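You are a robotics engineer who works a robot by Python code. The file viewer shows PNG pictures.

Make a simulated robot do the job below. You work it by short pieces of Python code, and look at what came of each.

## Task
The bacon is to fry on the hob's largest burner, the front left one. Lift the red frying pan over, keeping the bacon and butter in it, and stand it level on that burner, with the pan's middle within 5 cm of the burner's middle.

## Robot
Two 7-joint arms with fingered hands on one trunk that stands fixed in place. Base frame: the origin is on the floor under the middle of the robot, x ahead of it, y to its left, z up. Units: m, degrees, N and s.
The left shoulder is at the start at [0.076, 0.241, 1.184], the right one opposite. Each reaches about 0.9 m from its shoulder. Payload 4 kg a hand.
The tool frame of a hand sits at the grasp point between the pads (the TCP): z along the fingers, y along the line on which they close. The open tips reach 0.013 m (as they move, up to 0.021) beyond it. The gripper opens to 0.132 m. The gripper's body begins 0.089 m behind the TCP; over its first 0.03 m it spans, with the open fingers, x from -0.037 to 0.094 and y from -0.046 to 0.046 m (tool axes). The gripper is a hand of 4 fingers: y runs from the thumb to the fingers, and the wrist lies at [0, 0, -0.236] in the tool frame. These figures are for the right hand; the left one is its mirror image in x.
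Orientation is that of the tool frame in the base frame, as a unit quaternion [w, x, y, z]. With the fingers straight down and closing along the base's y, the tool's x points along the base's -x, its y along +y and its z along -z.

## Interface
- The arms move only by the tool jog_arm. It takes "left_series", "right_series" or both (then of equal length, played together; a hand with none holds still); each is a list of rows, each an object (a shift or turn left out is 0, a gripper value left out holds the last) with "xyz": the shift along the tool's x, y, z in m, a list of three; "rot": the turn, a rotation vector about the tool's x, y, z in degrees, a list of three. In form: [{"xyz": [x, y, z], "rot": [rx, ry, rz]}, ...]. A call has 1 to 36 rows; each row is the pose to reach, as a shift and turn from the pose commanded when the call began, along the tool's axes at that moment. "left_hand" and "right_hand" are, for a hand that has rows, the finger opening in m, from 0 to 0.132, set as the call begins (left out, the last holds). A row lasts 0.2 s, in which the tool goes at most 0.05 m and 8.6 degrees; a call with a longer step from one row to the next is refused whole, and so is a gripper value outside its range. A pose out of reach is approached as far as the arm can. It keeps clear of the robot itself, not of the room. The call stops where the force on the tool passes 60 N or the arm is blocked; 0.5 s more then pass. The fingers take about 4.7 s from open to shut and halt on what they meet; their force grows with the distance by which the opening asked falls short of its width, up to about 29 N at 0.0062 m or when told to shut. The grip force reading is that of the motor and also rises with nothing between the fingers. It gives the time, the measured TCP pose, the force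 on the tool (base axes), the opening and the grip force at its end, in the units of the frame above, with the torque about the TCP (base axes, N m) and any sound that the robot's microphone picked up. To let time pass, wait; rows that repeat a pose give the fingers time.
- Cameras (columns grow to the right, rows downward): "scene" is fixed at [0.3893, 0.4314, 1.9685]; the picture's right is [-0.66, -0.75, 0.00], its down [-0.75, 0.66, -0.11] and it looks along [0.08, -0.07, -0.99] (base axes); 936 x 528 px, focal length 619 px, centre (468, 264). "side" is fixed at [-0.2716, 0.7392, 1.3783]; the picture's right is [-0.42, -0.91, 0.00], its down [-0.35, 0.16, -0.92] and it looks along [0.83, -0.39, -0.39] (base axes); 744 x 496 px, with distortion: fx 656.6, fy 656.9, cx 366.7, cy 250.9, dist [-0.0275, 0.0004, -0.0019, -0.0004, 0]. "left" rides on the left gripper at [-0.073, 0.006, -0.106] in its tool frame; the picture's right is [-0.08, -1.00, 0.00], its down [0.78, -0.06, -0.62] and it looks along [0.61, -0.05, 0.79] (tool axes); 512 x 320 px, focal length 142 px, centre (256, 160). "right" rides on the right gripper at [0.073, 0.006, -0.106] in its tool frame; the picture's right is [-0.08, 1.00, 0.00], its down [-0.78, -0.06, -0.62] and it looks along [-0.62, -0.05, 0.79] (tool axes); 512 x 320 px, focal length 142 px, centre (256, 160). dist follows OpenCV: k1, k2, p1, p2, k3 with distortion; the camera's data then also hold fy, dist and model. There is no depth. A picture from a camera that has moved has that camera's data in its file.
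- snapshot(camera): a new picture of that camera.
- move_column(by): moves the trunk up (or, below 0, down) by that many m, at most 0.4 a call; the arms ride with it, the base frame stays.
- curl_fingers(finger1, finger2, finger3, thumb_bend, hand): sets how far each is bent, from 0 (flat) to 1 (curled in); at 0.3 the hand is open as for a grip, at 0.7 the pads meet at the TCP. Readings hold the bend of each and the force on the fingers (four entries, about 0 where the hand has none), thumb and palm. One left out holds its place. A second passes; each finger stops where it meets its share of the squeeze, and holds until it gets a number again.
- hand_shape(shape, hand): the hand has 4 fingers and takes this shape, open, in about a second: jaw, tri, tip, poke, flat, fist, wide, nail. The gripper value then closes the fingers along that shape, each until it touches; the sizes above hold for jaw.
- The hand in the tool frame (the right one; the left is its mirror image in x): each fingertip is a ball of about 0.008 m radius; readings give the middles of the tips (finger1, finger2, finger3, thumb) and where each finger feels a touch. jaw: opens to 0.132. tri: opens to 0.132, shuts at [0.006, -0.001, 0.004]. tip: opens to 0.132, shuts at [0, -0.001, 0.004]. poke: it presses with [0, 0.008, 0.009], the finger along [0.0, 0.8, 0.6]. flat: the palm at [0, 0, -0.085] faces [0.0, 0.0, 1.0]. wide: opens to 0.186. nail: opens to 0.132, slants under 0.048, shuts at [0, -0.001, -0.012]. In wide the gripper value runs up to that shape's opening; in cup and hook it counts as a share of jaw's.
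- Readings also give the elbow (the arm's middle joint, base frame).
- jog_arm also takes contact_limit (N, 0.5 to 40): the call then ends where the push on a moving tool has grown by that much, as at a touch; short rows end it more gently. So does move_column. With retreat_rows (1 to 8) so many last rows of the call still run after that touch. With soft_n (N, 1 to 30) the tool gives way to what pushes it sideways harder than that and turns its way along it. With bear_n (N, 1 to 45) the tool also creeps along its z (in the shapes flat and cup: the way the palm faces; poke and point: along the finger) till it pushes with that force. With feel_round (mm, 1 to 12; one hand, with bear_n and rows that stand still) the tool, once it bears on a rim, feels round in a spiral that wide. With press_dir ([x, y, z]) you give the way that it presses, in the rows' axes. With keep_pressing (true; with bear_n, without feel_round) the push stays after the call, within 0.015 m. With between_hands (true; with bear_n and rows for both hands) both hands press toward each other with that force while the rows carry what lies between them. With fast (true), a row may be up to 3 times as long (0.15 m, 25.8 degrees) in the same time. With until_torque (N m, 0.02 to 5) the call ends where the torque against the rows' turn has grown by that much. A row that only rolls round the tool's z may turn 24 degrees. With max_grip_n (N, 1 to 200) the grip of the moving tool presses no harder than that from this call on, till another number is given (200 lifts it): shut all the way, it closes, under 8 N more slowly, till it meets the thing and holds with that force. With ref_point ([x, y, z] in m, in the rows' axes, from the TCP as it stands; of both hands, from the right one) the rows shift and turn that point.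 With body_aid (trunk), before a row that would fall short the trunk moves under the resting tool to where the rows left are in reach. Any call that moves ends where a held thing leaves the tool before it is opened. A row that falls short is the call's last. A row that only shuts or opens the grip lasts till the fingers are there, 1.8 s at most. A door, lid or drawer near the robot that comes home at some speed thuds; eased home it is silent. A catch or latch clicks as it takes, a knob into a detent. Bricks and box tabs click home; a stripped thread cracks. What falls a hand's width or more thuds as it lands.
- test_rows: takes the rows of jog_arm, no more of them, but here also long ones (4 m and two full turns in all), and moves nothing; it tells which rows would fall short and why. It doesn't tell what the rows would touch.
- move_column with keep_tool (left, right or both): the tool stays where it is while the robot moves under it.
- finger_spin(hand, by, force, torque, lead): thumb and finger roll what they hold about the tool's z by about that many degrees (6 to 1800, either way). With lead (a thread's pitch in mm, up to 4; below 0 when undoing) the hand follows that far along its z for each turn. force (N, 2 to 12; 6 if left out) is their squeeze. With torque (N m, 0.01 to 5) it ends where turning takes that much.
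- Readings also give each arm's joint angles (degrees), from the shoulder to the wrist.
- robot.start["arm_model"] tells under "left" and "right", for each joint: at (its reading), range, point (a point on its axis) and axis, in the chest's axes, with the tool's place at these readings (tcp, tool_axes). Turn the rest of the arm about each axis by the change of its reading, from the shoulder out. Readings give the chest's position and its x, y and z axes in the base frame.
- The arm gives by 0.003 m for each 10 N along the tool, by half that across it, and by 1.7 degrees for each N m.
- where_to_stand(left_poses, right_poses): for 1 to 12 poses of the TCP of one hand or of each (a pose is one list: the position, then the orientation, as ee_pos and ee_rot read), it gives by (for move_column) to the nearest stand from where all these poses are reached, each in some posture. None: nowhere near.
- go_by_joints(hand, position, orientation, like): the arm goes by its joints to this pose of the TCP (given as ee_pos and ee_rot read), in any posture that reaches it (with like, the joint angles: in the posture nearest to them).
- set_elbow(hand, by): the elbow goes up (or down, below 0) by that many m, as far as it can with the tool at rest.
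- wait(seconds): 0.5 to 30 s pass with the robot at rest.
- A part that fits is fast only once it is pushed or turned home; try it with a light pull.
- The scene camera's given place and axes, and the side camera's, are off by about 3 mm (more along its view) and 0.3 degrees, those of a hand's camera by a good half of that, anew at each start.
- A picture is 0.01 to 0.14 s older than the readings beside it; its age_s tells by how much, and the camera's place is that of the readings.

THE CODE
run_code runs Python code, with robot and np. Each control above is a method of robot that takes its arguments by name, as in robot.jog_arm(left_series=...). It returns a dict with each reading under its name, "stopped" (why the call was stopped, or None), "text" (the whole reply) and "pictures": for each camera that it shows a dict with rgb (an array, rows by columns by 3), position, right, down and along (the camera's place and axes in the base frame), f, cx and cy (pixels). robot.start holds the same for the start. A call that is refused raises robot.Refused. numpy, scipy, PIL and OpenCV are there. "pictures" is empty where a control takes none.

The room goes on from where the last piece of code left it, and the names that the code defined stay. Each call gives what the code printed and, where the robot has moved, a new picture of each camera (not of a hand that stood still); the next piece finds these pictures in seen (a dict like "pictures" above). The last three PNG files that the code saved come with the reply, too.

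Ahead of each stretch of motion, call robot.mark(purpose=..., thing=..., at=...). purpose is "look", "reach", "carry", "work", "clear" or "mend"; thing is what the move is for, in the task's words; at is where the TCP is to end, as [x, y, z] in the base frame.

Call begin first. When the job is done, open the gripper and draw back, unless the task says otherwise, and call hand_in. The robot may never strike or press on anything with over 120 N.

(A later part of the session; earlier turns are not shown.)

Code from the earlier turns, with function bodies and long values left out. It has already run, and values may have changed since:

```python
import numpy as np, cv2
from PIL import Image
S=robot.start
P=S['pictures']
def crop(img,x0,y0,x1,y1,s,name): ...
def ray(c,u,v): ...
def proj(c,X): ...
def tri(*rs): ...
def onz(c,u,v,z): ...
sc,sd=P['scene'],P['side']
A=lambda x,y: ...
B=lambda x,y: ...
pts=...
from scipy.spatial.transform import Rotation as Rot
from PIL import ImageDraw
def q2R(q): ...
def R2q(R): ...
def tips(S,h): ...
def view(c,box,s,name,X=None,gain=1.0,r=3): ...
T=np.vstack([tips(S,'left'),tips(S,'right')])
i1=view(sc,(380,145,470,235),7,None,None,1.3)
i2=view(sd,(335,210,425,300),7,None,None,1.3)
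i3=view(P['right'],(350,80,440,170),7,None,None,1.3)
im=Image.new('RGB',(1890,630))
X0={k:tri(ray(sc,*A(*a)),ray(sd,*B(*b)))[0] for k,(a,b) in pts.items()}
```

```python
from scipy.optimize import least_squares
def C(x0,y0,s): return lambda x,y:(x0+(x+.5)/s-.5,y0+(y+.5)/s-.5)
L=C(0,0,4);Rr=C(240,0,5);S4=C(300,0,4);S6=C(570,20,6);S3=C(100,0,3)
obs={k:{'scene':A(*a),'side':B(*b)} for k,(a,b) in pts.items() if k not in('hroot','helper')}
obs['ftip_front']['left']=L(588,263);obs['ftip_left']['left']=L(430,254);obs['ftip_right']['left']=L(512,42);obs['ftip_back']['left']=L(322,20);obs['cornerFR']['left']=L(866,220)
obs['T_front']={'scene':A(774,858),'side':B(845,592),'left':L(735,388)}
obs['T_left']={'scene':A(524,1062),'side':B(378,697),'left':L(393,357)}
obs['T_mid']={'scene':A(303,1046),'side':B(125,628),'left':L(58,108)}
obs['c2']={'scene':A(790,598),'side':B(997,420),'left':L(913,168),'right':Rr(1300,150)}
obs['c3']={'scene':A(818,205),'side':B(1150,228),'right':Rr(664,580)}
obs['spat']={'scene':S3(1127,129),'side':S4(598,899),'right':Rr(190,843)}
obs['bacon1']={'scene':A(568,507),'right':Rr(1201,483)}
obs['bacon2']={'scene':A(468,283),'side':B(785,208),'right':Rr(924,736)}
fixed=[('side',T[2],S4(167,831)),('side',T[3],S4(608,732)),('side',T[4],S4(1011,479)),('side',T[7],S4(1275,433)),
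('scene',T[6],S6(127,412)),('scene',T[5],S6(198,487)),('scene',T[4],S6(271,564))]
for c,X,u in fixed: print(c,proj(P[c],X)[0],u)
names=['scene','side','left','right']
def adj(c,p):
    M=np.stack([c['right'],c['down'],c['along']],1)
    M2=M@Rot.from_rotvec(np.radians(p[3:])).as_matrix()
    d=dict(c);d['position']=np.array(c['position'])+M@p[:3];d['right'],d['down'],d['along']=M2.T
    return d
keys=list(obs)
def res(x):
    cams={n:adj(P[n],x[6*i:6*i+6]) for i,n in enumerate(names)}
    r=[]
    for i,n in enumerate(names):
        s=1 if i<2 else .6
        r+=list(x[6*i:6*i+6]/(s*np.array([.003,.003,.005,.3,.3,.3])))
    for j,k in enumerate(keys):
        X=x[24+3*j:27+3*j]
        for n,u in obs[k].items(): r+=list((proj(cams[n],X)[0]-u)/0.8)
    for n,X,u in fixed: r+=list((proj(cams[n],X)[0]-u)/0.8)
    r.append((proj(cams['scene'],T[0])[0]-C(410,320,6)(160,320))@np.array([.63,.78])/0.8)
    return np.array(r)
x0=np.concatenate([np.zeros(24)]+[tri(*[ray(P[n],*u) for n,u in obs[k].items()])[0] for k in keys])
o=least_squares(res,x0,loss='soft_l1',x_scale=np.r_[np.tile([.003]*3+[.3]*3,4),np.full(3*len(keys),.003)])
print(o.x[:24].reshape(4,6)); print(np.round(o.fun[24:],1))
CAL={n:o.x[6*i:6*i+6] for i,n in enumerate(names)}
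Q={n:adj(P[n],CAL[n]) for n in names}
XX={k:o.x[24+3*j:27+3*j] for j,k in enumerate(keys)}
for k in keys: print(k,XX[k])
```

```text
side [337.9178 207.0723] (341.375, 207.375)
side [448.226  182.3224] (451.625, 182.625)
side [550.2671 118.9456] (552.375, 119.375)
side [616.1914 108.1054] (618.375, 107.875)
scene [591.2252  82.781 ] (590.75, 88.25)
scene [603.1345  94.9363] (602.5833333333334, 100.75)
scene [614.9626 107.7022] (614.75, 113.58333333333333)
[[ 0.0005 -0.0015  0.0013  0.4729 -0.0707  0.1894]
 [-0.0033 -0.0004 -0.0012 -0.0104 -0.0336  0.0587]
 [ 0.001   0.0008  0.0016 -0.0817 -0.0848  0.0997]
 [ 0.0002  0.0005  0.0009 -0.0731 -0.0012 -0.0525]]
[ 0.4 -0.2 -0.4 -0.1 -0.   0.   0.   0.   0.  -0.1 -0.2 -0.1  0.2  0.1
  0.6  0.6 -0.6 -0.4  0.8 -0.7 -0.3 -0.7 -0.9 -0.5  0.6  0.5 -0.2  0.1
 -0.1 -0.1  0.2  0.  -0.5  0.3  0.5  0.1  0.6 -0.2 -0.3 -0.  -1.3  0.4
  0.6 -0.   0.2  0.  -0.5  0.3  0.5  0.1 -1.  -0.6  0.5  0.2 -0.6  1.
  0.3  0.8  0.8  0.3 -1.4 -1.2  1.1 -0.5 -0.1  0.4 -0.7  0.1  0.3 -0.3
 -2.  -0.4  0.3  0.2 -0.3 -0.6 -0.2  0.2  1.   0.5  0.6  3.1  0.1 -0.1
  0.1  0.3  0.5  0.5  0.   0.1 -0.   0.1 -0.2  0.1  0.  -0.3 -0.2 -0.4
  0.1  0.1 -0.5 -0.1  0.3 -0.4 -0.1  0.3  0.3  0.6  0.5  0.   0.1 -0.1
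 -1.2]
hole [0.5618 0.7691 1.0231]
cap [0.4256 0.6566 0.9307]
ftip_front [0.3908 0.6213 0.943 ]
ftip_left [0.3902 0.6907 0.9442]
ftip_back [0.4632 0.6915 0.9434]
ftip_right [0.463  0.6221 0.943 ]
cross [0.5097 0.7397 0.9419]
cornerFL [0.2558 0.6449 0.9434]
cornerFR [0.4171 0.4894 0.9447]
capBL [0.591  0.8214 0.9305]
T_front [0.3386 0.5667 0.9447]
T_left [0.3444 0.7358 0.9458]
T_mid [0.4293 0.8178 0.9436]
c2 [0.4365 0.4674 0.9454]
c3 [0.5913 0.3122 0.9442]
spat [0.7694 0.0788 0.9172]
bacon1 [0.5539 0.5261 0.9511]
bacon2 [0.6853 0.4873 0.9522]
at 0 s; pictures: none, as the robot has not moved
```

```python
sc,sd=Q['scene'],Q['side']
rim_sc=[A(*p) for p in [(294,380),(315,280),(372,193),(460,132),(560,113),(680,138),(770,215),(815,300),(826,380),(800,500),(700,605),(570,642),(470,628),(380,572),(315,480)]]
rim_sd=[B(*p) for p in [(551,222),(600,158),(700,117),(800,100),(880,95),(980,103),(1080,135),(1130,195),(1090,255),(1000,295),(900,314),(800,321),(700,314),(600,283)]]
rim_r=[Rr(*p) for p in [(1355,258),(1200,312),(1060,385),(930,480),(820,592),(760,685),(800,843),(900,856),(1050,822),(1200,758),(1350,675)]]
for z in [0.985,0.99,0.995,1.0]:
    for n,r in [('scene',rim_sc),('side',rim_sd),('right',rim_r)]:
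        W=np.array([onz(Q[n],*u,z) for u in r])[:,:2]
        f=least_squares(lambda p:np.linalg.norm(W-p[:2],axis=1)-p[2],[.6,.47,.14])
        print(z,n,f.x,np.std(f.fun).round(4))
H8=C(200,300,8);G8=C(40,250,8)
T7=C(380,145,7);U7=C(335,210,7);V7=C(350,80,7)
tab_sc=[T7(*p) for p in [(125,212),(180,190),(245,182),(310,198),(365,237),(402,295),(418,360),(415,430),(410,490)]]
tab_sd=[U7(p[0]-630,p[1]) for p in [(745,148),(800,138),(870,145),(930,168),(968,210),(955,245),(922,272)]]
tab_r=[V7(p[0]-1260,p[1]) for p in [(1620,255),(1560,282),(1500,328),(1455,385)]]
for z in [0.98,0.985,0.99,0.995]:
    print(z)
    for n,r in [('scene',tab_sc),('side',tab_sd),('right',tab_r)]:
        print(n,np.array([onz(Q[n],*u,z) for u in r])[:,:2].round(3).tolist())
```

```text
0.985 scene [0.6053 0.4796 0.1423] 0.0012
0.985 side [0.6157 0.4745 0.1434] 0.0011
0.985 right [0.6067 0.4854 0.1414] 0.0017
0.99 scene [0.6042 0.4793 0.1416] 0.0012
0.99 side [0.6044 0.4779 0.1416] 0.001
0.99 right [0.6038 0.478  0.1391] 0.0017
0.995 scene [0.6031 0.4791 0.1409] 0.0012
0.995 side [0.5932 0.4813 0.1398] 0.001
0.995 right [0.6009 0.4705 0.1368] 0.0017
1.0 scene [0.602  0.4788 0.1401] 0.0012
1.0 side [0.5819 0.4847 0.138 ] 0.001
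1.0 right [0.5981 0.4631 0.1345] 0.0017
0.98
scene [[0.662, 0.345], [0.657, 0.332], [0.649, 0.32], [0.636, 0.311], [0.62, 0.308], [0.604, 0.31], [0.59, 0.318], [0.578, 0.329], [0.568, 0.339]]
side [[0.673, 0.334], [0.674, 0.319], [0.662, 0.306], [0.642, 0.299], [0.615, 0.303], [0.597, 0.315], [0.586, 0.328]]
right [[0.575, 0.344], [0.583, 0.33], [0.598, 0.318], [0.619, 0.312]]
0.985
scene [[0.66, 0.346], [0.656, 0.333], [0.647, 0.32], [0.634, 0.312], [0.619, 0.308], [0.603, 0.311], [0.589, 0.318], [0.577, 0.329], [0.567, 0.34]]
side [[0.661, 0.339], [0.662, 0.324], [0.65, 0.311], [0.631, 0.305], [0.604, 0.308], [0.586, 0.32], [0.575, 0.334]]
right [[0.572, 0.339], [0.58, 0.325], [0.595, 0.313], [0.616, 0.308]]
0.99
scene [[0.659, 0.346], [0.655, 0.333], [0.646, 0.321], [0.633, 0.312], [0.618, 0.309], [0.602, 0.311], [0.588, 0.319], [0.576, 0.33], [0.566, 0.34]]
side [[0.649, 0.344], [0.65, 0.33], [0.639, 0.317], [0.62, 0.31], [0.593, 0.314], [0.575, 0.326], [0.564, 0.339]]
right [[0.57, 0.334], [0.578, 0.32], [0.593, 0.308], [0.613, 0.303]]
0.995
scene [[0.658, 0.347], [0.653, 0.334], [0.645, 0.322], [0.632, 0.313], [0.617, 0.309], [0.601, 0.312], [0.587, 0.319], [0.575, 0.33], [0.565, 0.341]]
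side [[0.638, 0.349], [0.638, 0.335], [0.627, 0.322], [0.608, 0.316], [0.581, 0.319], [0.564, 0.331], [0.554, 0.344]]
right [[0.568, 0.329], [0.575, 0.315], [0.59, 0.304], [0.61, 0.299]]
at 0 s; pictures: none, as the robot has not moved
```

```python
PC=np.array([0.6042,0.4790,0.99]); BC=np.array([0.4263,0.6565,0.944])
hd=XX['hole']-PC;hd[2]=0;hd/=np.linalg.norm(hd);hn=np.array([hd[1],-hd[0],0]);Z=np.array([0,0,1.])
print(hd,np.degrees(np.arctan2(hd[1],hd[0])))
def onplane(c,u,v,p,n):
    o,d=ray(c,u,v);return o+d*((p-o)@n)/(d@n)
prof=[]
for x,t,b in [(1170,200,300),(1050,198,305),(900,188,315),(750,188,324),(600,192,335),(450,203,345),(300,220,351),(180,240,348)]:
    a=onplane(sd,*G8(x,t),PC,hn);c=onplane(sd,*G8(x,b),PC,hn);m=(a+c)/2
    prof.append(((m-PC)@hd,m[2]));print('s %.3f z %.4f app.thick %.4f'%((m-PC)@hd,m[2],a[2]-c[2]))
prof=np.array(prof)
for a,b in [((722,150),(835,245)),((620,245),(745,360)),((500,355),(640,480)),((390,460),(525,595)),((280,570),(410,720)),((170,690),(300,840))]:
    z=1.0
    for i in range(3):
        pa,pb=onz(sc,*H8(*a),z),onz(sc,*H8(*b),z);s=((pa+pb)/2-PC)@hd;z=np.interp(s,prof[:,0],prof[:,1])
    print('s %.3f lat %.4f %.4f'%(s,(pa-PC)@hn,(pb-PC)@hn))
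# knob top, wall, hood
print('knob',tri(ray(sc,*T7(380,155)),ray(sd,*U7(975-630,325))))
bk=np.array([np.cos(np.radians(44.8)),np.sin(np.radians(44.8)),0])
for u in [(0,299),(137,229),(210,190)]: print('wall',onz(sd,*u,0.905),onz(sd,*u,0.905)@bk)
print('front',[onz(sc,*u,0.905)@bk for u in [(497,60),(472,500)]])
for z in [1.5,1.55,1.6,1.65]: print('hood',z,[onz(sc,*u,z)@bk for u in [(231,0),(173,520)]])
print('thing',[onz(sc,190,510,z) for z in (0.91,1.0,1.1)])
view(sc,(140,450,280,528),8,'a.png',None,1.8)
view(Q['left'],(0,60,140,300),5,'b.png',None,1.5)
```

```text
[-0.1446  0.9895  0.    ] 98.31700233479495
s 0.147 z 0.9846 app.thick 0.0187
s 0.168 z 0.9897 app.thick 0.0197
s 0.193 z 0.9962 app.thick 0.0230
s 0.217 z 1.0017 app.thick 0.0242
s 0.241 z 1.0066 app.thick 0.0250
s 0.264 z 1.0107 app.thick 0.0244
s 0.286 z 1.0146 app.thick 0.0222
s 0.304 z 1.0178 app.thick 0.0180
s 0.145 lat 0.0145 -0.0150
s 0.172 lat 0.0159 -0.0178
s 0.201 lat 0.0177 -0.0192
s 0.229 lat 0.0189 -0.0182
s 0.258 lat 0.0196 -0.0184
s 0.286 lat 0.0191 -0.0187
knob (array([0.6433, 0.2862, 0.9367]), [np.float64(0.000194212993599247), np.float64(0.00019421299359928868)])
wall [0.8115 0.883  0.905 ] 1.1980219999747999
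wall [1.0416 0.644  0.905 ] 1.1928729020600144
wall [1.2365 0.453  0.905 ] 1.1965672647432541
front [np.float64(0.5610487299004765), np.float64(0.5574896812044932)]
hood 1.5 [np.float64(0.7866642363907589), np.float64(0.7857271365274124)]
hood 1.55 [np.float64(0.7645389680469715), np.float64(0.7637021244146154)]
hood 1.6 [np.float64(0.7424136997031843), np.float64(0.7416771123018183)]
hood 1.65 [np.float64(0.720288431359397), np.float64(0.7196521001890214)]
thing [array([0.48  , 0.9635, 0.91  ]), array([0.4724, 0.9181, 1.    ]), array([0.4639, 0.8677, 1.1   ])]
at 0 s; pictures: a.png, b.png
```

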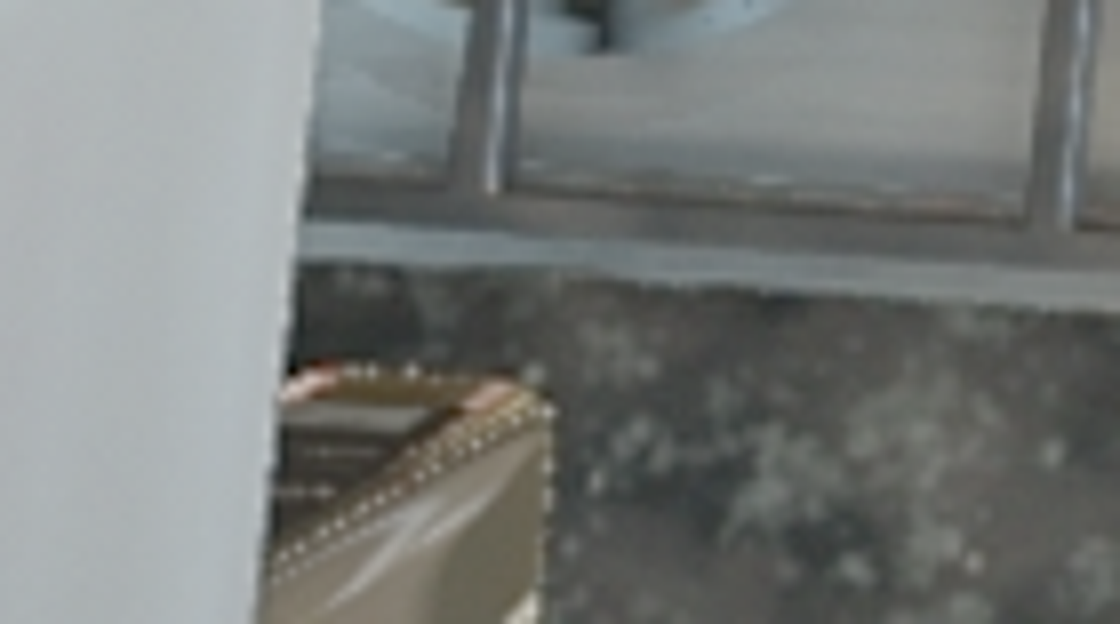

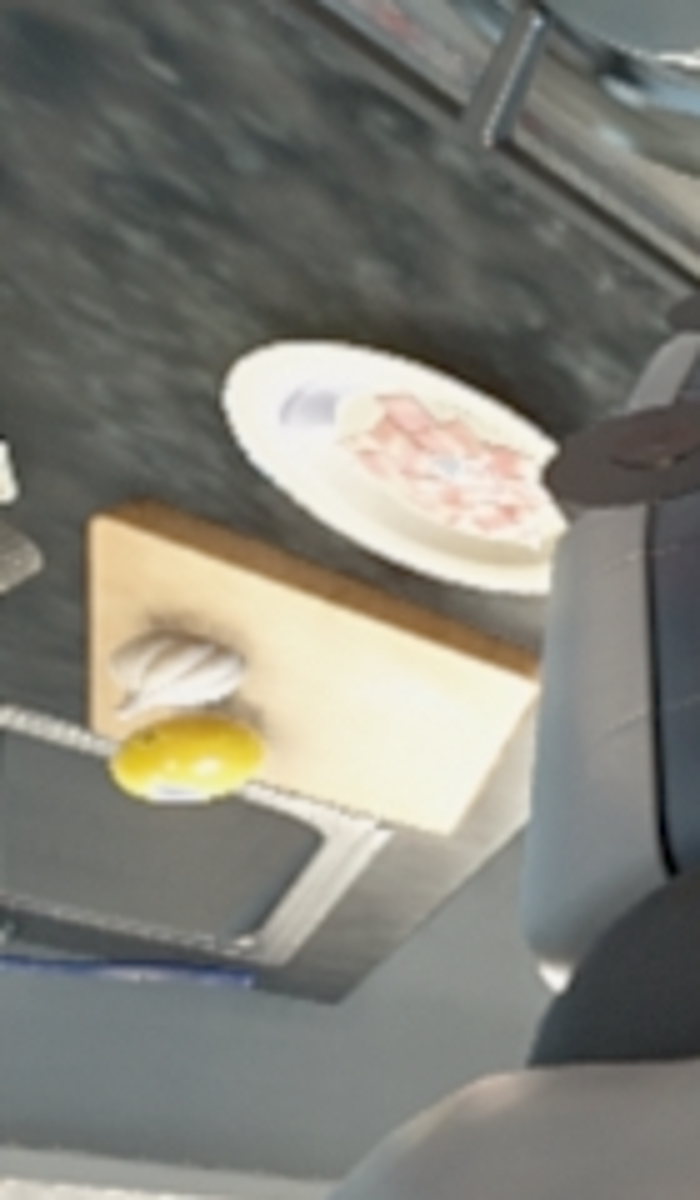

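```python
def Rz(a): return Rot.from_euler('z',a,degrees=True).as_matrix()
def frame(z,y):
    z=z/np.linalg.norm(z);y=y-z*(y@z);y/=np.linalg.norm(y);return np.stack([np.cross(y,z),y,z],1)
def left_grasp(s=0.195,sl=13):
    a=np.radians(sl);z=-Z*np.cos(a)+hd*np.sin(a)
    p=PC+hd*s;p[2]=np.interp(s,prof[:,0],prof[:,1])
    return p+0.003*z,frame(z,hn.copy())
def right_grasp(head=75,pitch=12):
    h=np.radians(head);a=np.radians(pitch)
    z=np.array([np.cos(h)*np.cos(a),np.sin(h)*np.cos(a),-np.sin(a)])
    p=PC-hd*0.155-hn*0.004;p[2]=0.984
    return p-0.005*z,frame(z,Z.copy())
def moved(pose,turn,lift=0,f=1):
    p,R=pose;c=PC+f*(BC-PC)*[1,1,0]
    return c+Rz(turn)@(p-PC)+Z*lift,Rz(turn)@R
pl=lambda pose:[float(v) for v in list(pose[0])+R2q(pose[1])]
for head in (60,70,80,98):
  for turn in (0,10,20):
    Lg,Rg=left_grasp(),right_grasp(head)
    r=robot.where_to_stand(left_poses=[pl(Lg),pl(moved(Lg,0,.04,0)),pl(moved(Lg,turn,.04)),pl(moved(Lg,turn))],right_poses=[pl(Rg),pl(moved(Rg,0,.04,0)),pl(moved(Rg,turn,.04)),pl(moved(Rg,turn))])
    print(head,turn,r['text'])
for u in [(208.7,500),(176,497),(207,527)]: p=onz(sc,*u,0.905);print(p,p@bk)
```

```text
60 0 by: None
60 10 by: None
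60 20 by: None
70 0 by: None
70 10 by: None
70 20 by: None
80 0 by: None
80 10 by: None
80 20 by: None
98 0 by: None
98 10 by: None
98 20 by: None
[0.4724 0.9329 0.905 ] 0.9925556465544897
[0.5121 0.9705 0.905 ] 1.0471916066326834
[0.4408 0.9619 0.905 ] 0.9905596383462076
at 0 s; pictures: scene, side
```

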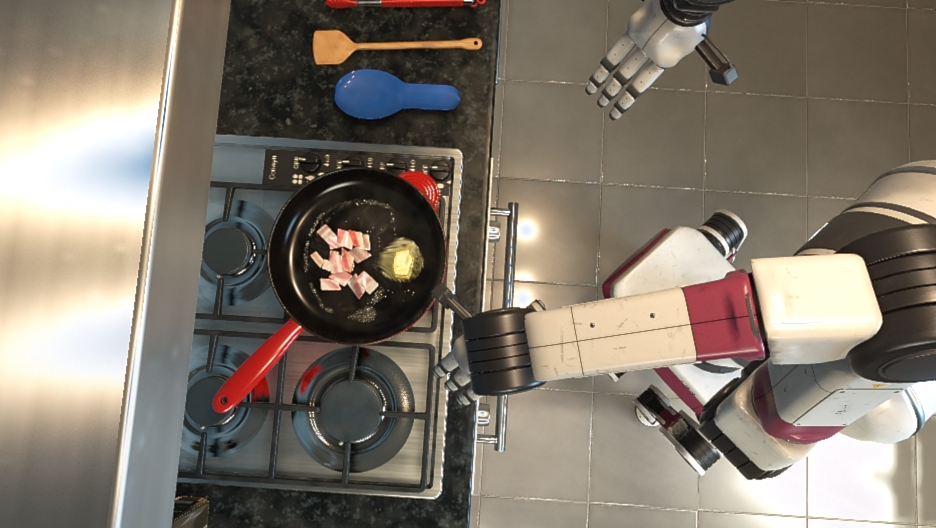

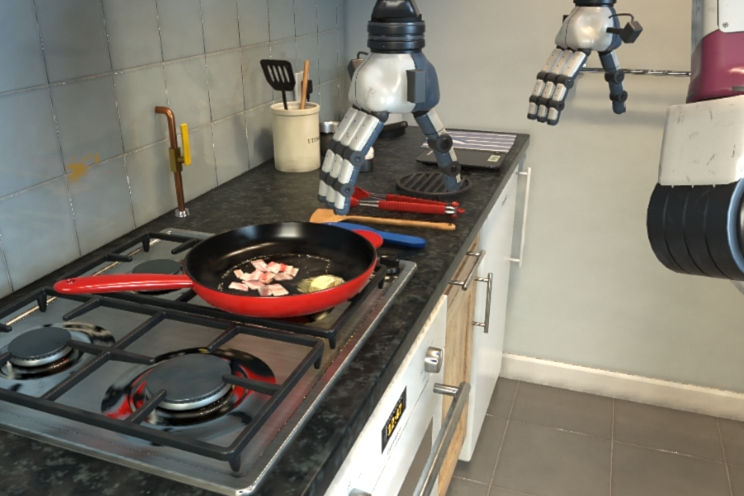

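```python
def wd(pose,h):
    sh=np.array([0.076,0.241 if h=='left' else -0.241,1.184]);return round(float(np.linalg.norm(pose[0]-0.236*pose[1][:,2]-sh)),3)
Lg=left_grasp()
for nm,ps in [('g',Lg),('e0',moved(Lg,0)),('e10',moved(Lg,10)),('e20',moved(Lg,20))]:
    print('L',nm,wd(ps,'left'),robot.where_to_stand(left_poses=[pl(ps)])['text'])
for head in (45,60,75):
    Rg=right_grasp(head)
    for nm,ps in [('g',Rg),('e0',moved(Rg,0)),('e10',moved(Rg,10)),('e20',moved(Rg,20))]:
        print('R',head,nm,wd(ps,'right'),robot.where_to_stand(right_poses=[pl(ps)])['text'])
```

```text
L g 0.635 by: -0.1
L e0 0.648 by: None
L e10 0.631 by: -0.1
L e20 0.612 by: -0.1
R 45 g 0.571 by: -0.1
R 45 e0 0.629 by: None
R 45 e10 0.632 by: None
R 45 e20 0.65 by: None
R 60 g 0.581 by: -0.1
R 60 e0 0.613 by: None
R 60 e10 0.632 by: None
R 60 e20 0.666 by: None
R 75 g 0.611 by: -0.1
R 75 e0 0.619 by: None
R 75 e10 0.654 by: None
R 75 e20 0.701 by: None
at 0 s; pictures: scene, side
```

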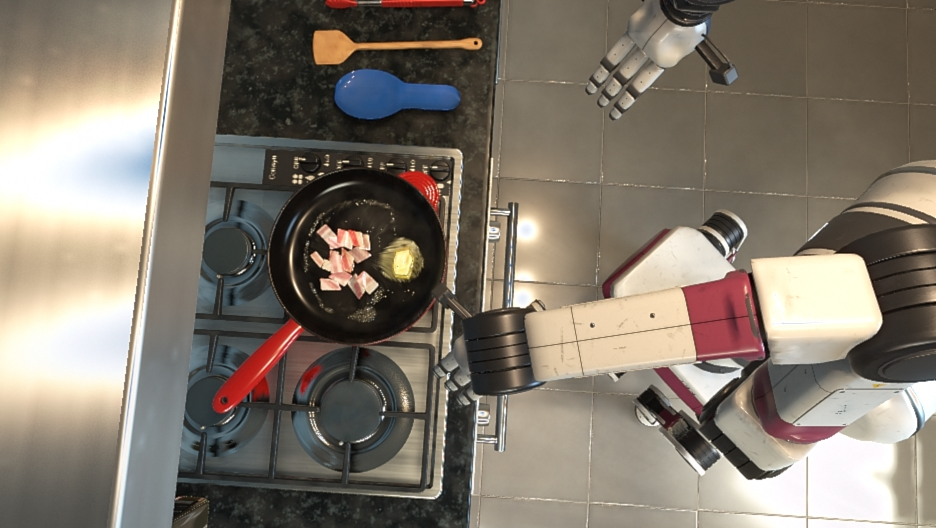

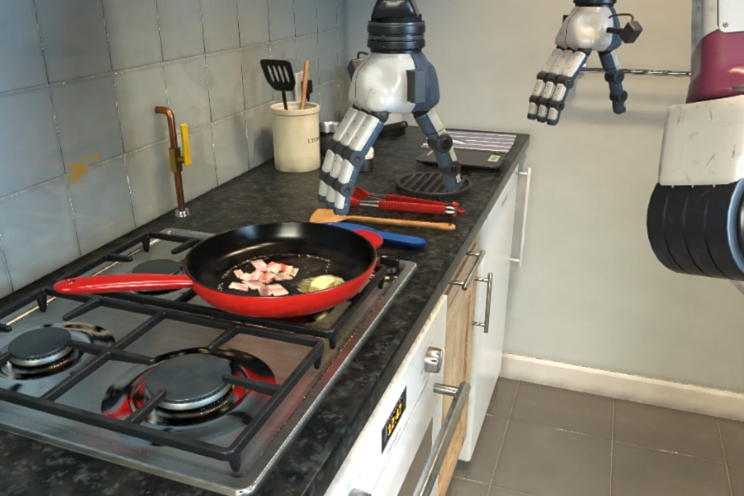

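```python
Rl=q2R(S['left_ee_rot']);pl0=np.array(S['left_ee_pos'])
for nm,u,x in [('f j1',(335,467),.032),('f j2',(230,633),.033),('f j3',(190,762),.032),('tip',(167,831),.023),('t j2',(578,574),.011),('t j3',(617,678),.010),('ttip',(608,732),0)]:
    p=onplane(sd,*S4(*u),pl0+Rl[:,0]*x,Rl[:,0]);print(nm,Rl.T@(p-pl0))
hx=hd*np.cos(np.radians(12))+Z*np.sin(np.radians(12))
def hpt(s):
    p=PC+hd*s;p[2]=np.interp(s,prof[:,0],prof[:,1]);return p
def diag(s=0.19,g=50,roll=0):
    # g: angle between handle and tool x
    up=np.cross(hn,hx);a=np.radians(g)
    R=frame(-up*np.cos(a)-hx*np.sin(a),hn.copy())
    R=Rot.from_rotvec(-hx*np.radians(roll)).as_matrix()@R
    zc=-0.086+0.009/np.cos(a)+0.037*np.tan(a)
    return hpt(s)-R[:,2]*zc,R
for g in (30,40,50):
  for roll in (0,15,30):
    G=diag(0.19,g,roll)
    print(g,roll,'wrist',G[0]-0.236*G[1][:,2],wd(G,'left'),robot.where_to_stand(left_poses=[pl(G)])['text'],[(t,wd(moved(G,t),'left'),robot.where_to_stand(left_poses=[pl(moved(G,t))])['text']) for t in (35,55)])
```

```text
f j1 [ 0.032   0.0299 -0.0885]
f j2 [ 0.033   0.0598 -0.0488]
f j3 [ 0.032   0.0709 -0.0155]
tip [0.023  0.0739 0.0058]
t j2 [ 0.011  -0.0567 -0.0475]
t j3 [ 0.01   -0.0721 -0.0154]
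ttip [-0.     -0.0763  0.0041]
30 0 wrist [0.5686 0.7226 1.1684] 0.689 by: None [(35, 0.622, 'by: -0.1'), (55, 0.542, 'by: 0.0')]
30 15 wrist [0.5281 0.7178 1.1631] 0.657 by: -0.1 [(35, 0.588, 'by: -0.1'), (55, 0.503, 'by: 0.0')]
30 30 wrist [0.4901 0.7155 1.1478] 0.631 by: -0.1 [(35, 0.558, 'by: -0.1'), (55, 0.468, 'by: 0.0')]
40 0 wrist [0.5636 0.7566 1.1658] 0.71 by: None [(35, 0.64, 'by: None'), (55, 0.551, 'by: 0.0')]
40 15 wrist [0.5256 0.7521 1.1608] 0.681 by: None [(35, 0.608, 'by: 0.0'), (55, 0.515, 'by: 0.0')]
40 30 wrist [0.49   0.75   1.1464] 0.657 by: -0.1 [(35, 0.582, 'by: 0.0'), (55, 0.483, 'by: 0.0')]
50 0 wrist [0.5582 0.7938 1.1595] 0.734 by: None [(35, 0.661, 'by: None'), (55, 0.563, 'by: 0.0')]
50 15 wrist [0.5238 0.7897 1.1551] 0.709 by: None [(35, 0.634, 'by: None'), (55, 0.531, 'by: 0.0')]
50 30 wrist [0.4915 0.7878 1.142 ] 0.688 by: None [(35, 0.611, 'by: 0.0'), (55, 0.503, 'by: 0.0')]
at 0 s; pictures: scene, side
```

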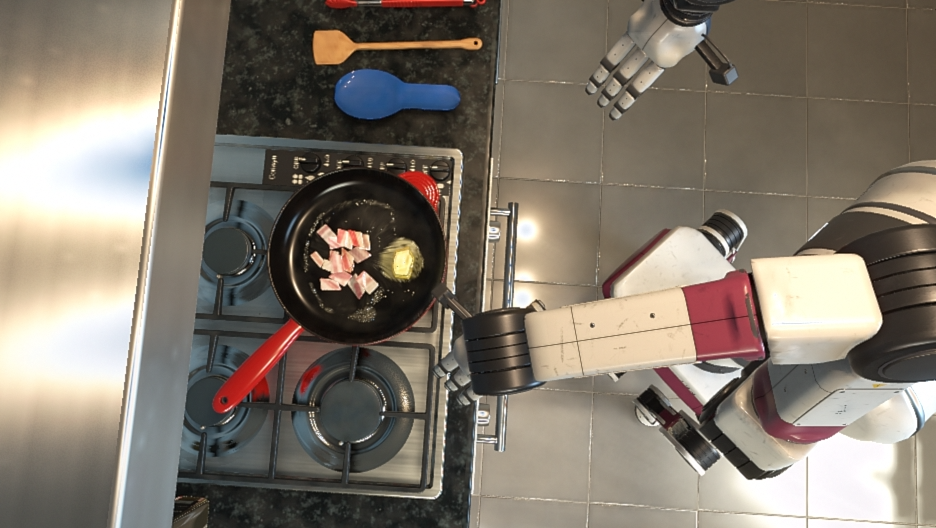

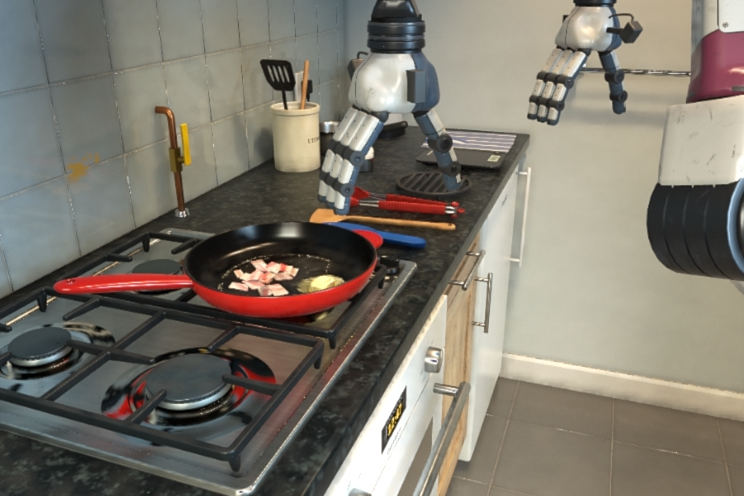

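```python
import time
t0=time.time()
def by_for(w,z=np.array([0,0,-1.])):
    R=frame(z,np.array([1.,0,0]));return robot.where_to_stand(left_poses=[pl((np.array(w)+0.236*R[:,2],R))])['by']
for zz in (1.18,1.0):
    print(zz,[(round(x,2),by_for([x,0.3,zz])) for x in np.arange(0.66,0.93,0.02)])
print(time.time()-t0)
cur={'left':(np.array(S['left_ee_pos']),q2R(S['left_ee_rot']))}
def rows_from(c,poses):
    p0,R0=c
    return [{'xyz':[float(v) for v in R0.T@(p-p0)],'rot':[float(v) for v in np.degrees(Rot.from_matrix(R0.T@R).as_rotvec())]} for p,R in poses]
for g,roll in [(30,30),(40,30),(40,15),(50,15)]:
    G=diag(0.19,g,roll)
    r=robot.test_rows(left_series=rows_from(cur['left'],[(G[0]-0.1*G[1][:,2],G[1]),G]));print(g,roll,wd(G,'left'),r['text'])
```

```text
1.18 [(np.float64(0.66), -0.1), (np.float64(0.68), -0.1), (np.float64(0.7), -0.1), (np.float64(0.72), -0.1), (np.float64(0.74), -0.1), (np.float64(0.76), None), (np.float64(0.78), None), (np.float64(0.8), None), (np.float64(0.82), None), (np.float64(0.84), None), (np.float64(0.86), None), (np.float64(0.88), None), (np.float64(0.9), None), (np.float64(0.92), None)]
1.0 [(np.float64(0.66), -0.1), (np.float64(0.68), -0.1), (np.float64(0.7), -0.1), (np.float64(0.72), -0.1), (np.float64(0.74), -0.1), (np.float64(0.76), -0.1), (np.float64(0.78), None), (np.float64(0.8), None), (np.float64(0.82), None), (np.float64(0.84), None), (np.float64(0.86), None), (np.float64(0.88), None), (np.float64(0.9), None), (np.float64(0.92), None)]
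4.019437789916992
30 30 0.631 every row is in reach
left fingertips at the last pose, as now bent (base frame): [[0.665, 0.63, 0.987], [0.668, 0.652, 0.982], [0.67, 0.674, 0.976], [0.536, 0.649, 0.909]]
40 30 0.657 every row is in reach
left fingertips at the last pose, as now bent (base frame): [[0.657, 0.626, 1.003], [0.661, 0.647, 0.994], [0.666, 0.668, 0.985], [0.53, 0.644, 0.921]]
40 15 0.681 left hand would fall short: row 1, 2 (row 1: the arm is stretched; short by 0.029 m and 7.0 degrees; the last pose is in reach with the trunk moved by -0.05 m; with body_aid the robot looks for a place from which the rows are in reach)
left fingertips at the last pose, as now bent (base frame): [[0.658, 0.631, 0.983], [0.659, 0.651, 0.973], [0.66, 0.672, 0.962], [0.514, 0.638, 0.935]]
50 15 0.709 left hand would fall short: row 1, 2 (row 1: the arm is stretched; short by 0.058 m and 15.0 degrees; the last pose is in reach with the trunk moved by -0.15 m; with body_aid the robot looks for a place from which the rows are in reach)
left fingertips at the last pose, as now bent (base frame): [[0.653, 0.635, 1.002], [0.655, 0.653, 0.989], [0.656, 0.672, 0.975], [0.51, 0.64, 0.951]]
at 0 s; pictures: scene, side
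```

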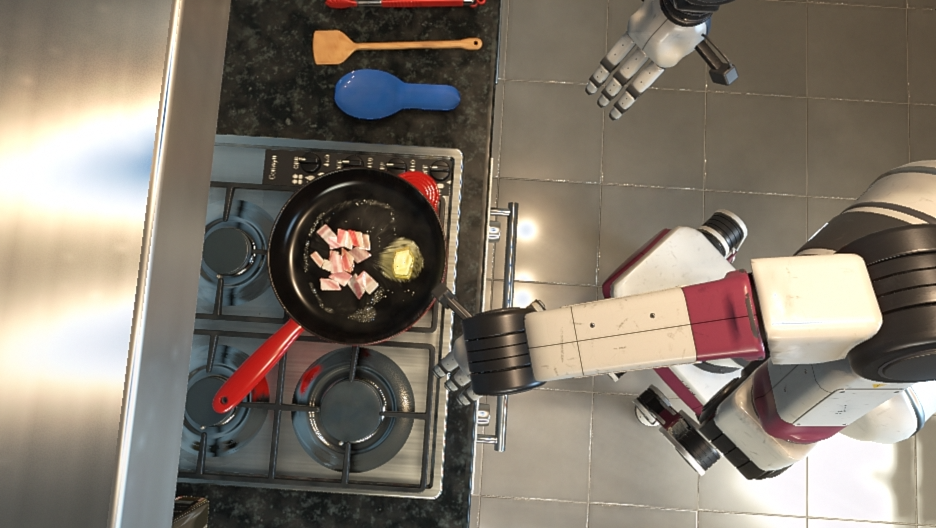

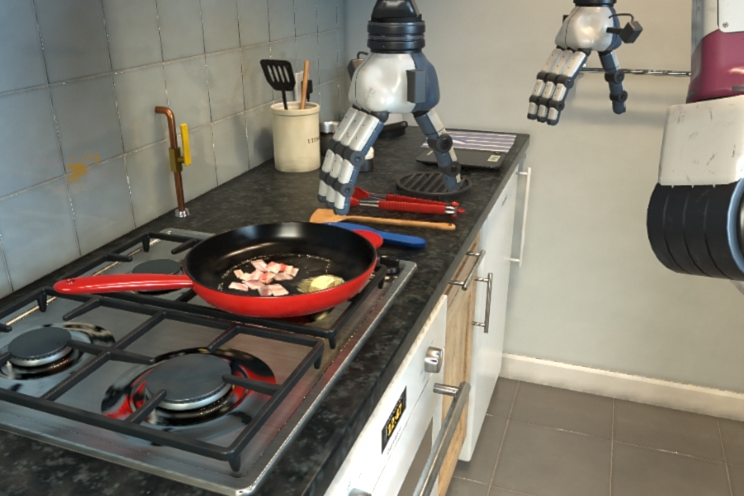

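```python
import re
cur['right']=(np.array(S['right_ee_pos']),q2R(S['right_ee_rot']))
for head in (60,75,90):
  for turn in (0,10):
    Rg=right_grasp(head)
    ps=[(Rg[0]-0.08*Rg[1][:,2],Rg[1]),Rg]+[moved(Rg,turn*f,0.03,f) for f in (0,.5,.7,.8,.9,1)]+[moved(Rg,turn)]
    r=robot.test_rows(right_series=rows_from(cur['right'],ps));print(head,turn,r['text'].split('\n')[0])
def tb(w):
    R=cur['left'][1];t=robot.test_rows(left_series=rows_from(cur['left'],[(np.array(w)+0.236*R[:,2],R)]))['text']
    if 'every row' in t: return 0
    m=re.search(r'moved by (-?[\d.]+)',t);return float(m.group(1)) if m else None
for zz in (1.3,1.15,1.0):
    print(zz,[(float(round(x,2)),tb([x,0.3,zz])) for x in np.arange(0.70,0.91,0.01)])
```

```text
60 0 right hand would fall short: row 4, 5, 6, 7, 8, 9 (row 4: the arm would meet the robot's body; short by 0.052 m and 0.0 degrees; no clear posture reaches the last pose from here; with body_aid the robot looks for a place from which the rows are in reach)
60 10 right hand would fall short: row 4, 5, 6, 7, 8, 9 (row 4: the arm would meet the robot's body; short by 0.04 m and 2.0 degrees; no clear posture reaches the last pose from here; with body_aid the robot looks for a place from which the rows are in reach)
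75 0 right hand would fall short: row 4, 5, 6, 7, 8, 9 (row 4: the arm would meet the robot's body; short by 0.025 m and 0.0 degrees; no clear posture reaches the last pose from here; with body_aid the robot looks for a place from which the rows are in reach)
75 10 right hand would fall short: row 4, 5, 6, 7, 8, 9 (row 4: the arm would meet the robot's body; short by 0.034 m and 1.0 degrees; no clear posture reaches the last pose from here; with body_aid the robot looks for a place from which the rows are in reach)
90 0 right hand would fall short: row 2, 3, 4, 5, 6, 7, 8, 9 (row 2: the arm would meet the robot's body; short by 0.01 m and 0.0 degrees; no clear posture reaches the last pose from here; with body_aid the robot looks for a place from which the rows are in reach)
90 10 right hand would fall short: row 2, 3, 4, 5, 6, 7, 8, 9 (row 2: the arm would meet the robot's body; short by 0.01 m and 0.0 degrees; no clear posture reaches the last pose from here; with body_aid the robot looks for a place from which the rows are in reach)
1.3 [(0.7, 0), (0.71, 0), (0.72, 0), (0.73, -0.05), (0.74, -0.05), (0.75, -0.1), (0.76, -0.1), (0.77, -0.15), (0.78, -0.15), (0.79, None), (0.8, None), (0.81, None), (0.82, None), (0.83, None), (0.84, None), (0.85, None), (0.86, None), (0.87, None), (0.88, None), (0.89, None), (0.9, None), (0.91, None)]
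1.15 [(0.7, 0), (0.71, 0), (0.72, 0), (0.73, 0), (0.74, -0.1), (0.75, -0.1), (0.76, -0.15), (0.77, -0.15), (0.78, -0.15), (0.79, -0.1), (0.8, -0.1), (0.81, -0.15), (0.82, -0.15), (0.83, -0.15), (0.84, None), (0.85, None), (0.86, None), (0.87, None), (0.88, None), (0.89, None), (0.9, None), (0.91, None)]
1.0 [(0.7, 0), (0.71, 0), (0.72, -0.1), (0.73, -0.1), (0.74, -0.1), (0.75, -0.1), (0.76, -0.15), (0.77, -0.15), (0.78, -0.15), (0.79, -0.15), (0.8, -0.15), (0.81, -0.15), (0.82, -0.15), (0.83, -0.15), (0.84, -0.15), (0.85, None), (0.86, None), (0.87, None), (0.88, None), (0.89, None), (0.9, None), (0.91, None)]
at 0 s; pictures: scene, side
```

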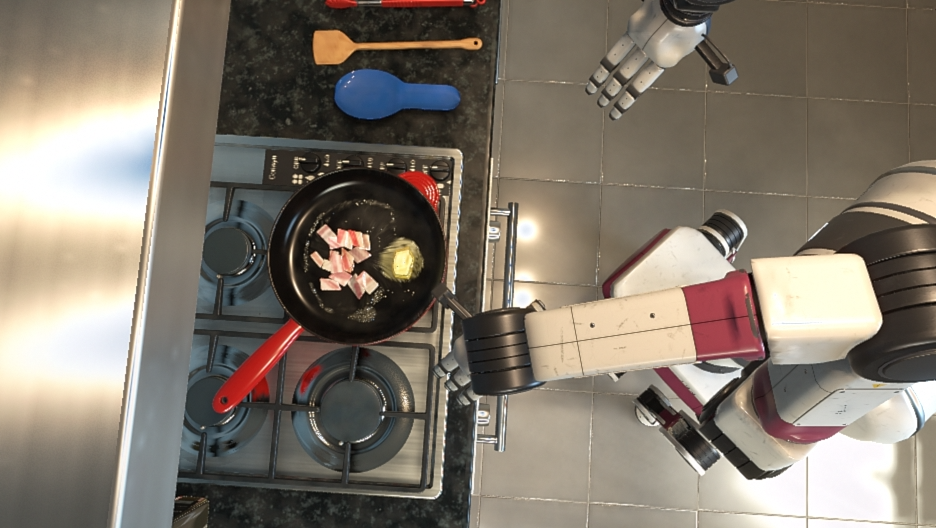

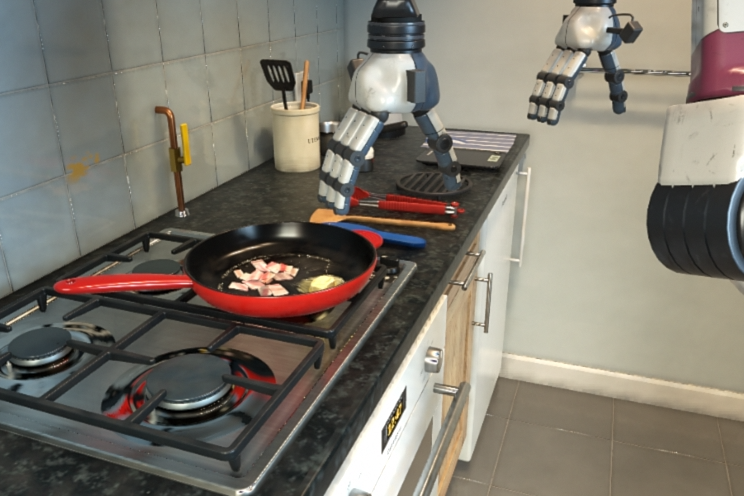

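```python
from scipy.spatial.transform import Slerp
def interp(a,b,n,ease=True):
    sl=Slerp([0,1],Rot.from_matrix([a[1],b[1]]));out=[]
    for i in range(1,n+1):
        t=i/n
        if ease:t=t*t*(3-2*t)
        out.append((a[0]+(b[0]-a[0])*t,sl(t).as_matrix()))
    return out
def show(r):
    print('stopped:',r['stopped'])
    print('\n'.join(l for l in r['text'].split('\n') if not l.startswith('right_') or l.startswith('right_ee_pos')))
def go(poses,**kw):
    global last
    r=robot.jog_arm(left_series=rows_from(cur['left'],poses),**kw);last=r
    cur['left']=poses[-1] if not r['stopped'] else (np.array(r['left_ee_pos']),q2R(r['left_ee_rot']))
    show(r);return r
def test(poses):
    t=robot.test_rows(left_series=rows_from(cur['left'],poses))['text'];print(t);return 'every row' in t
Rh=Rz(4)@diag(0.19,22,15)[1]
hover=(hpt(0.19)+np.array([-0.008,-0.005,0.068]),Rh)
print(wd(hover,'left'))
path=interp(cur['left'],hover,16)
if test(path):
    robot.mark(purpose='reach',thing='handle of the red frying pan',at=[float(v) for v in diag(0.19,50,15)[0]])
    r=go(path,left_hand=0.07)
    if not r['stopped']:
        r=robot.move_column(by=-0.165,keep_tool='left');last=r;show(r)
```

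```text
0.63
every row is in reach
left fingertips at the last pose, as now bent (base frame): [[0.642, 0.649, 1.081], [0.639, 0.672, 1.077], [0.636, 0.695, 1.073], [0.495, 0.649, 1.04]]
stopped: None
time_s: 3.6
left_ee_pos: [0.566, 0.661, 1.0634]
left_ee_rot: [0.148, 0.648, 0.746, 0.043]
left_force: [-0.3, -0.2, 0.1]
left_moment: [0.0, 0.0, -0.03]
left_grip_width: 0.0696
left_finger_force: 0.2
left_shape: jaw
left_bend: [0.49, 0.49, 0.49, 0.49]
left_finger forces: [0.0, 0.1, 0.1, 0.0, 0.0, 0.0]
left_fingertips: [[-0.0226, 0.0426, 0.0052], [0.0005, 0.0434, 0.005], [0.0232, 0.0435, 0.0048], [0.0002, -0.045, 0.0026]]
left_joint angles: [138.8, 37.7, -29.6, 48.2, 17.8, -69.5, -44.1]
left_elbow: [0.287, 0.4624, 1.3442]
right_ee_pos: [0.5019, 0.0215, 1.1874]
left joints allow a turn about the tool's z of: [150.0, -230.0]
trunk travel left (down, up): [-0.198, 0.153]
chest position: [0.0557, -0.0001, 1.1858]
chest axes: [[0.9949, 0.0, -0.1013], [0.0, 1.0, -0.0001], [0.1013, 0.0001, 0.9949]]
stopped: None
time_s: 7.0
left_ee_pos: [0.5665, 0.6593, 1.0638]
left_ee_rot: [0.148, 0.648, 0.746, 0.044]
left_force: [0.8, -0.5, -0.8]
left_moment: [0.01, -0.01, -0.03]
left_grip_width: 0.0696
left_finger_force: 0.2
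left_shape: jaw
left_bend: [0.49, 0.49, 0.49, 0.49]
left_finger forces: [0.1, 0.1, 0.1, 0.1, 0.1, 0.0]
left_fingertips: [[-0.0226, 0.0426, 0.0052], [0.0005, 0.0434, 0.005], [0.0232, 0.0435, 0.0048], [0.0002, -0.045, 0.0026]]
left_joint angles: [170.4, 21.0, -81.9, 55.0, 57.4, -98.4, -65.1]
left_elbow: [0.4051, 0.3918, 1.234]
right_ee_pos: [0.5023, 0.021, 1.0241]
trunk travel left (down, up): [-0.033, 0.318]
chest position: [0.1734, 0.0, 1.0208]
chest axes: [[0.8363, 0.0, -0.5482], [0.0, 1.0, 0.0], [0.5482, 0.0, 0.8363]]
at 7 s; pictures: scene, right, left, side
```

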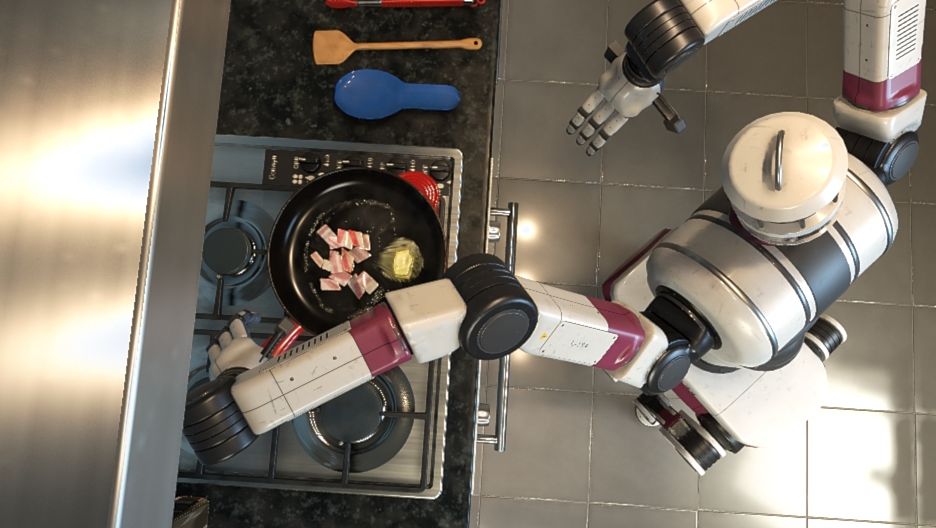

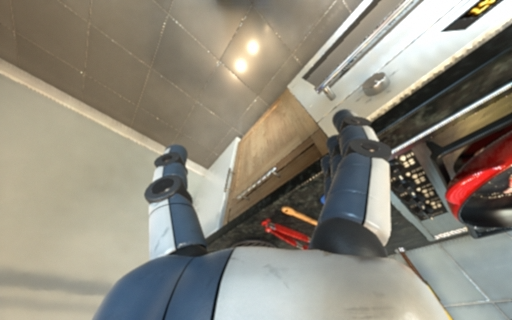

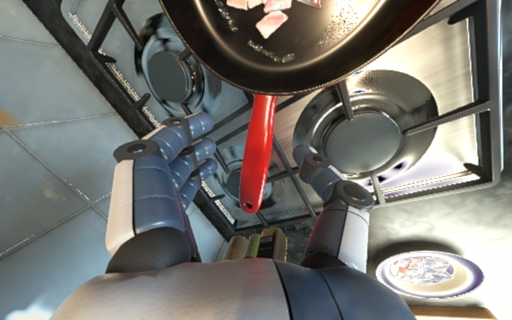

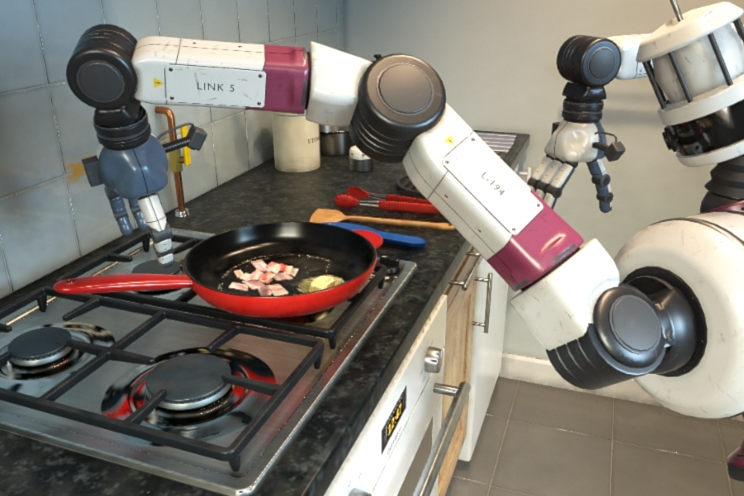

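```python
def cams(): return {n:adj(seen[n],CAL[n]) for n in seen}
Q1=cams()
hp=[hpt(s)+hn*l for s,w in [(0.145,.0148),(0.172,.0168),(0.2,.018),(0.23,.0185),(0.26,.019),(0.286,.0188)] for l in (-w,w)]+[XX['hole']]
rim=[PC+0.1415*np.array([np.cos(a),np.sin(a),0]) for a in np.radians(np.arange(0,360,15))]
T1=tips(last,'left')
view(Q1['left'],(90,0,400,280),4,'a.png',hp+rim+list(T1),1.2)
view(Q1['side'],(40,90,240,310),5,'b.png',list(T1),1.3)
view(Q['left'],(90,60,400,280),4,'c.png',list(T[:4]),1.4)
```

```text
at 7 s; pictures: a.png, b.png, c.png
```

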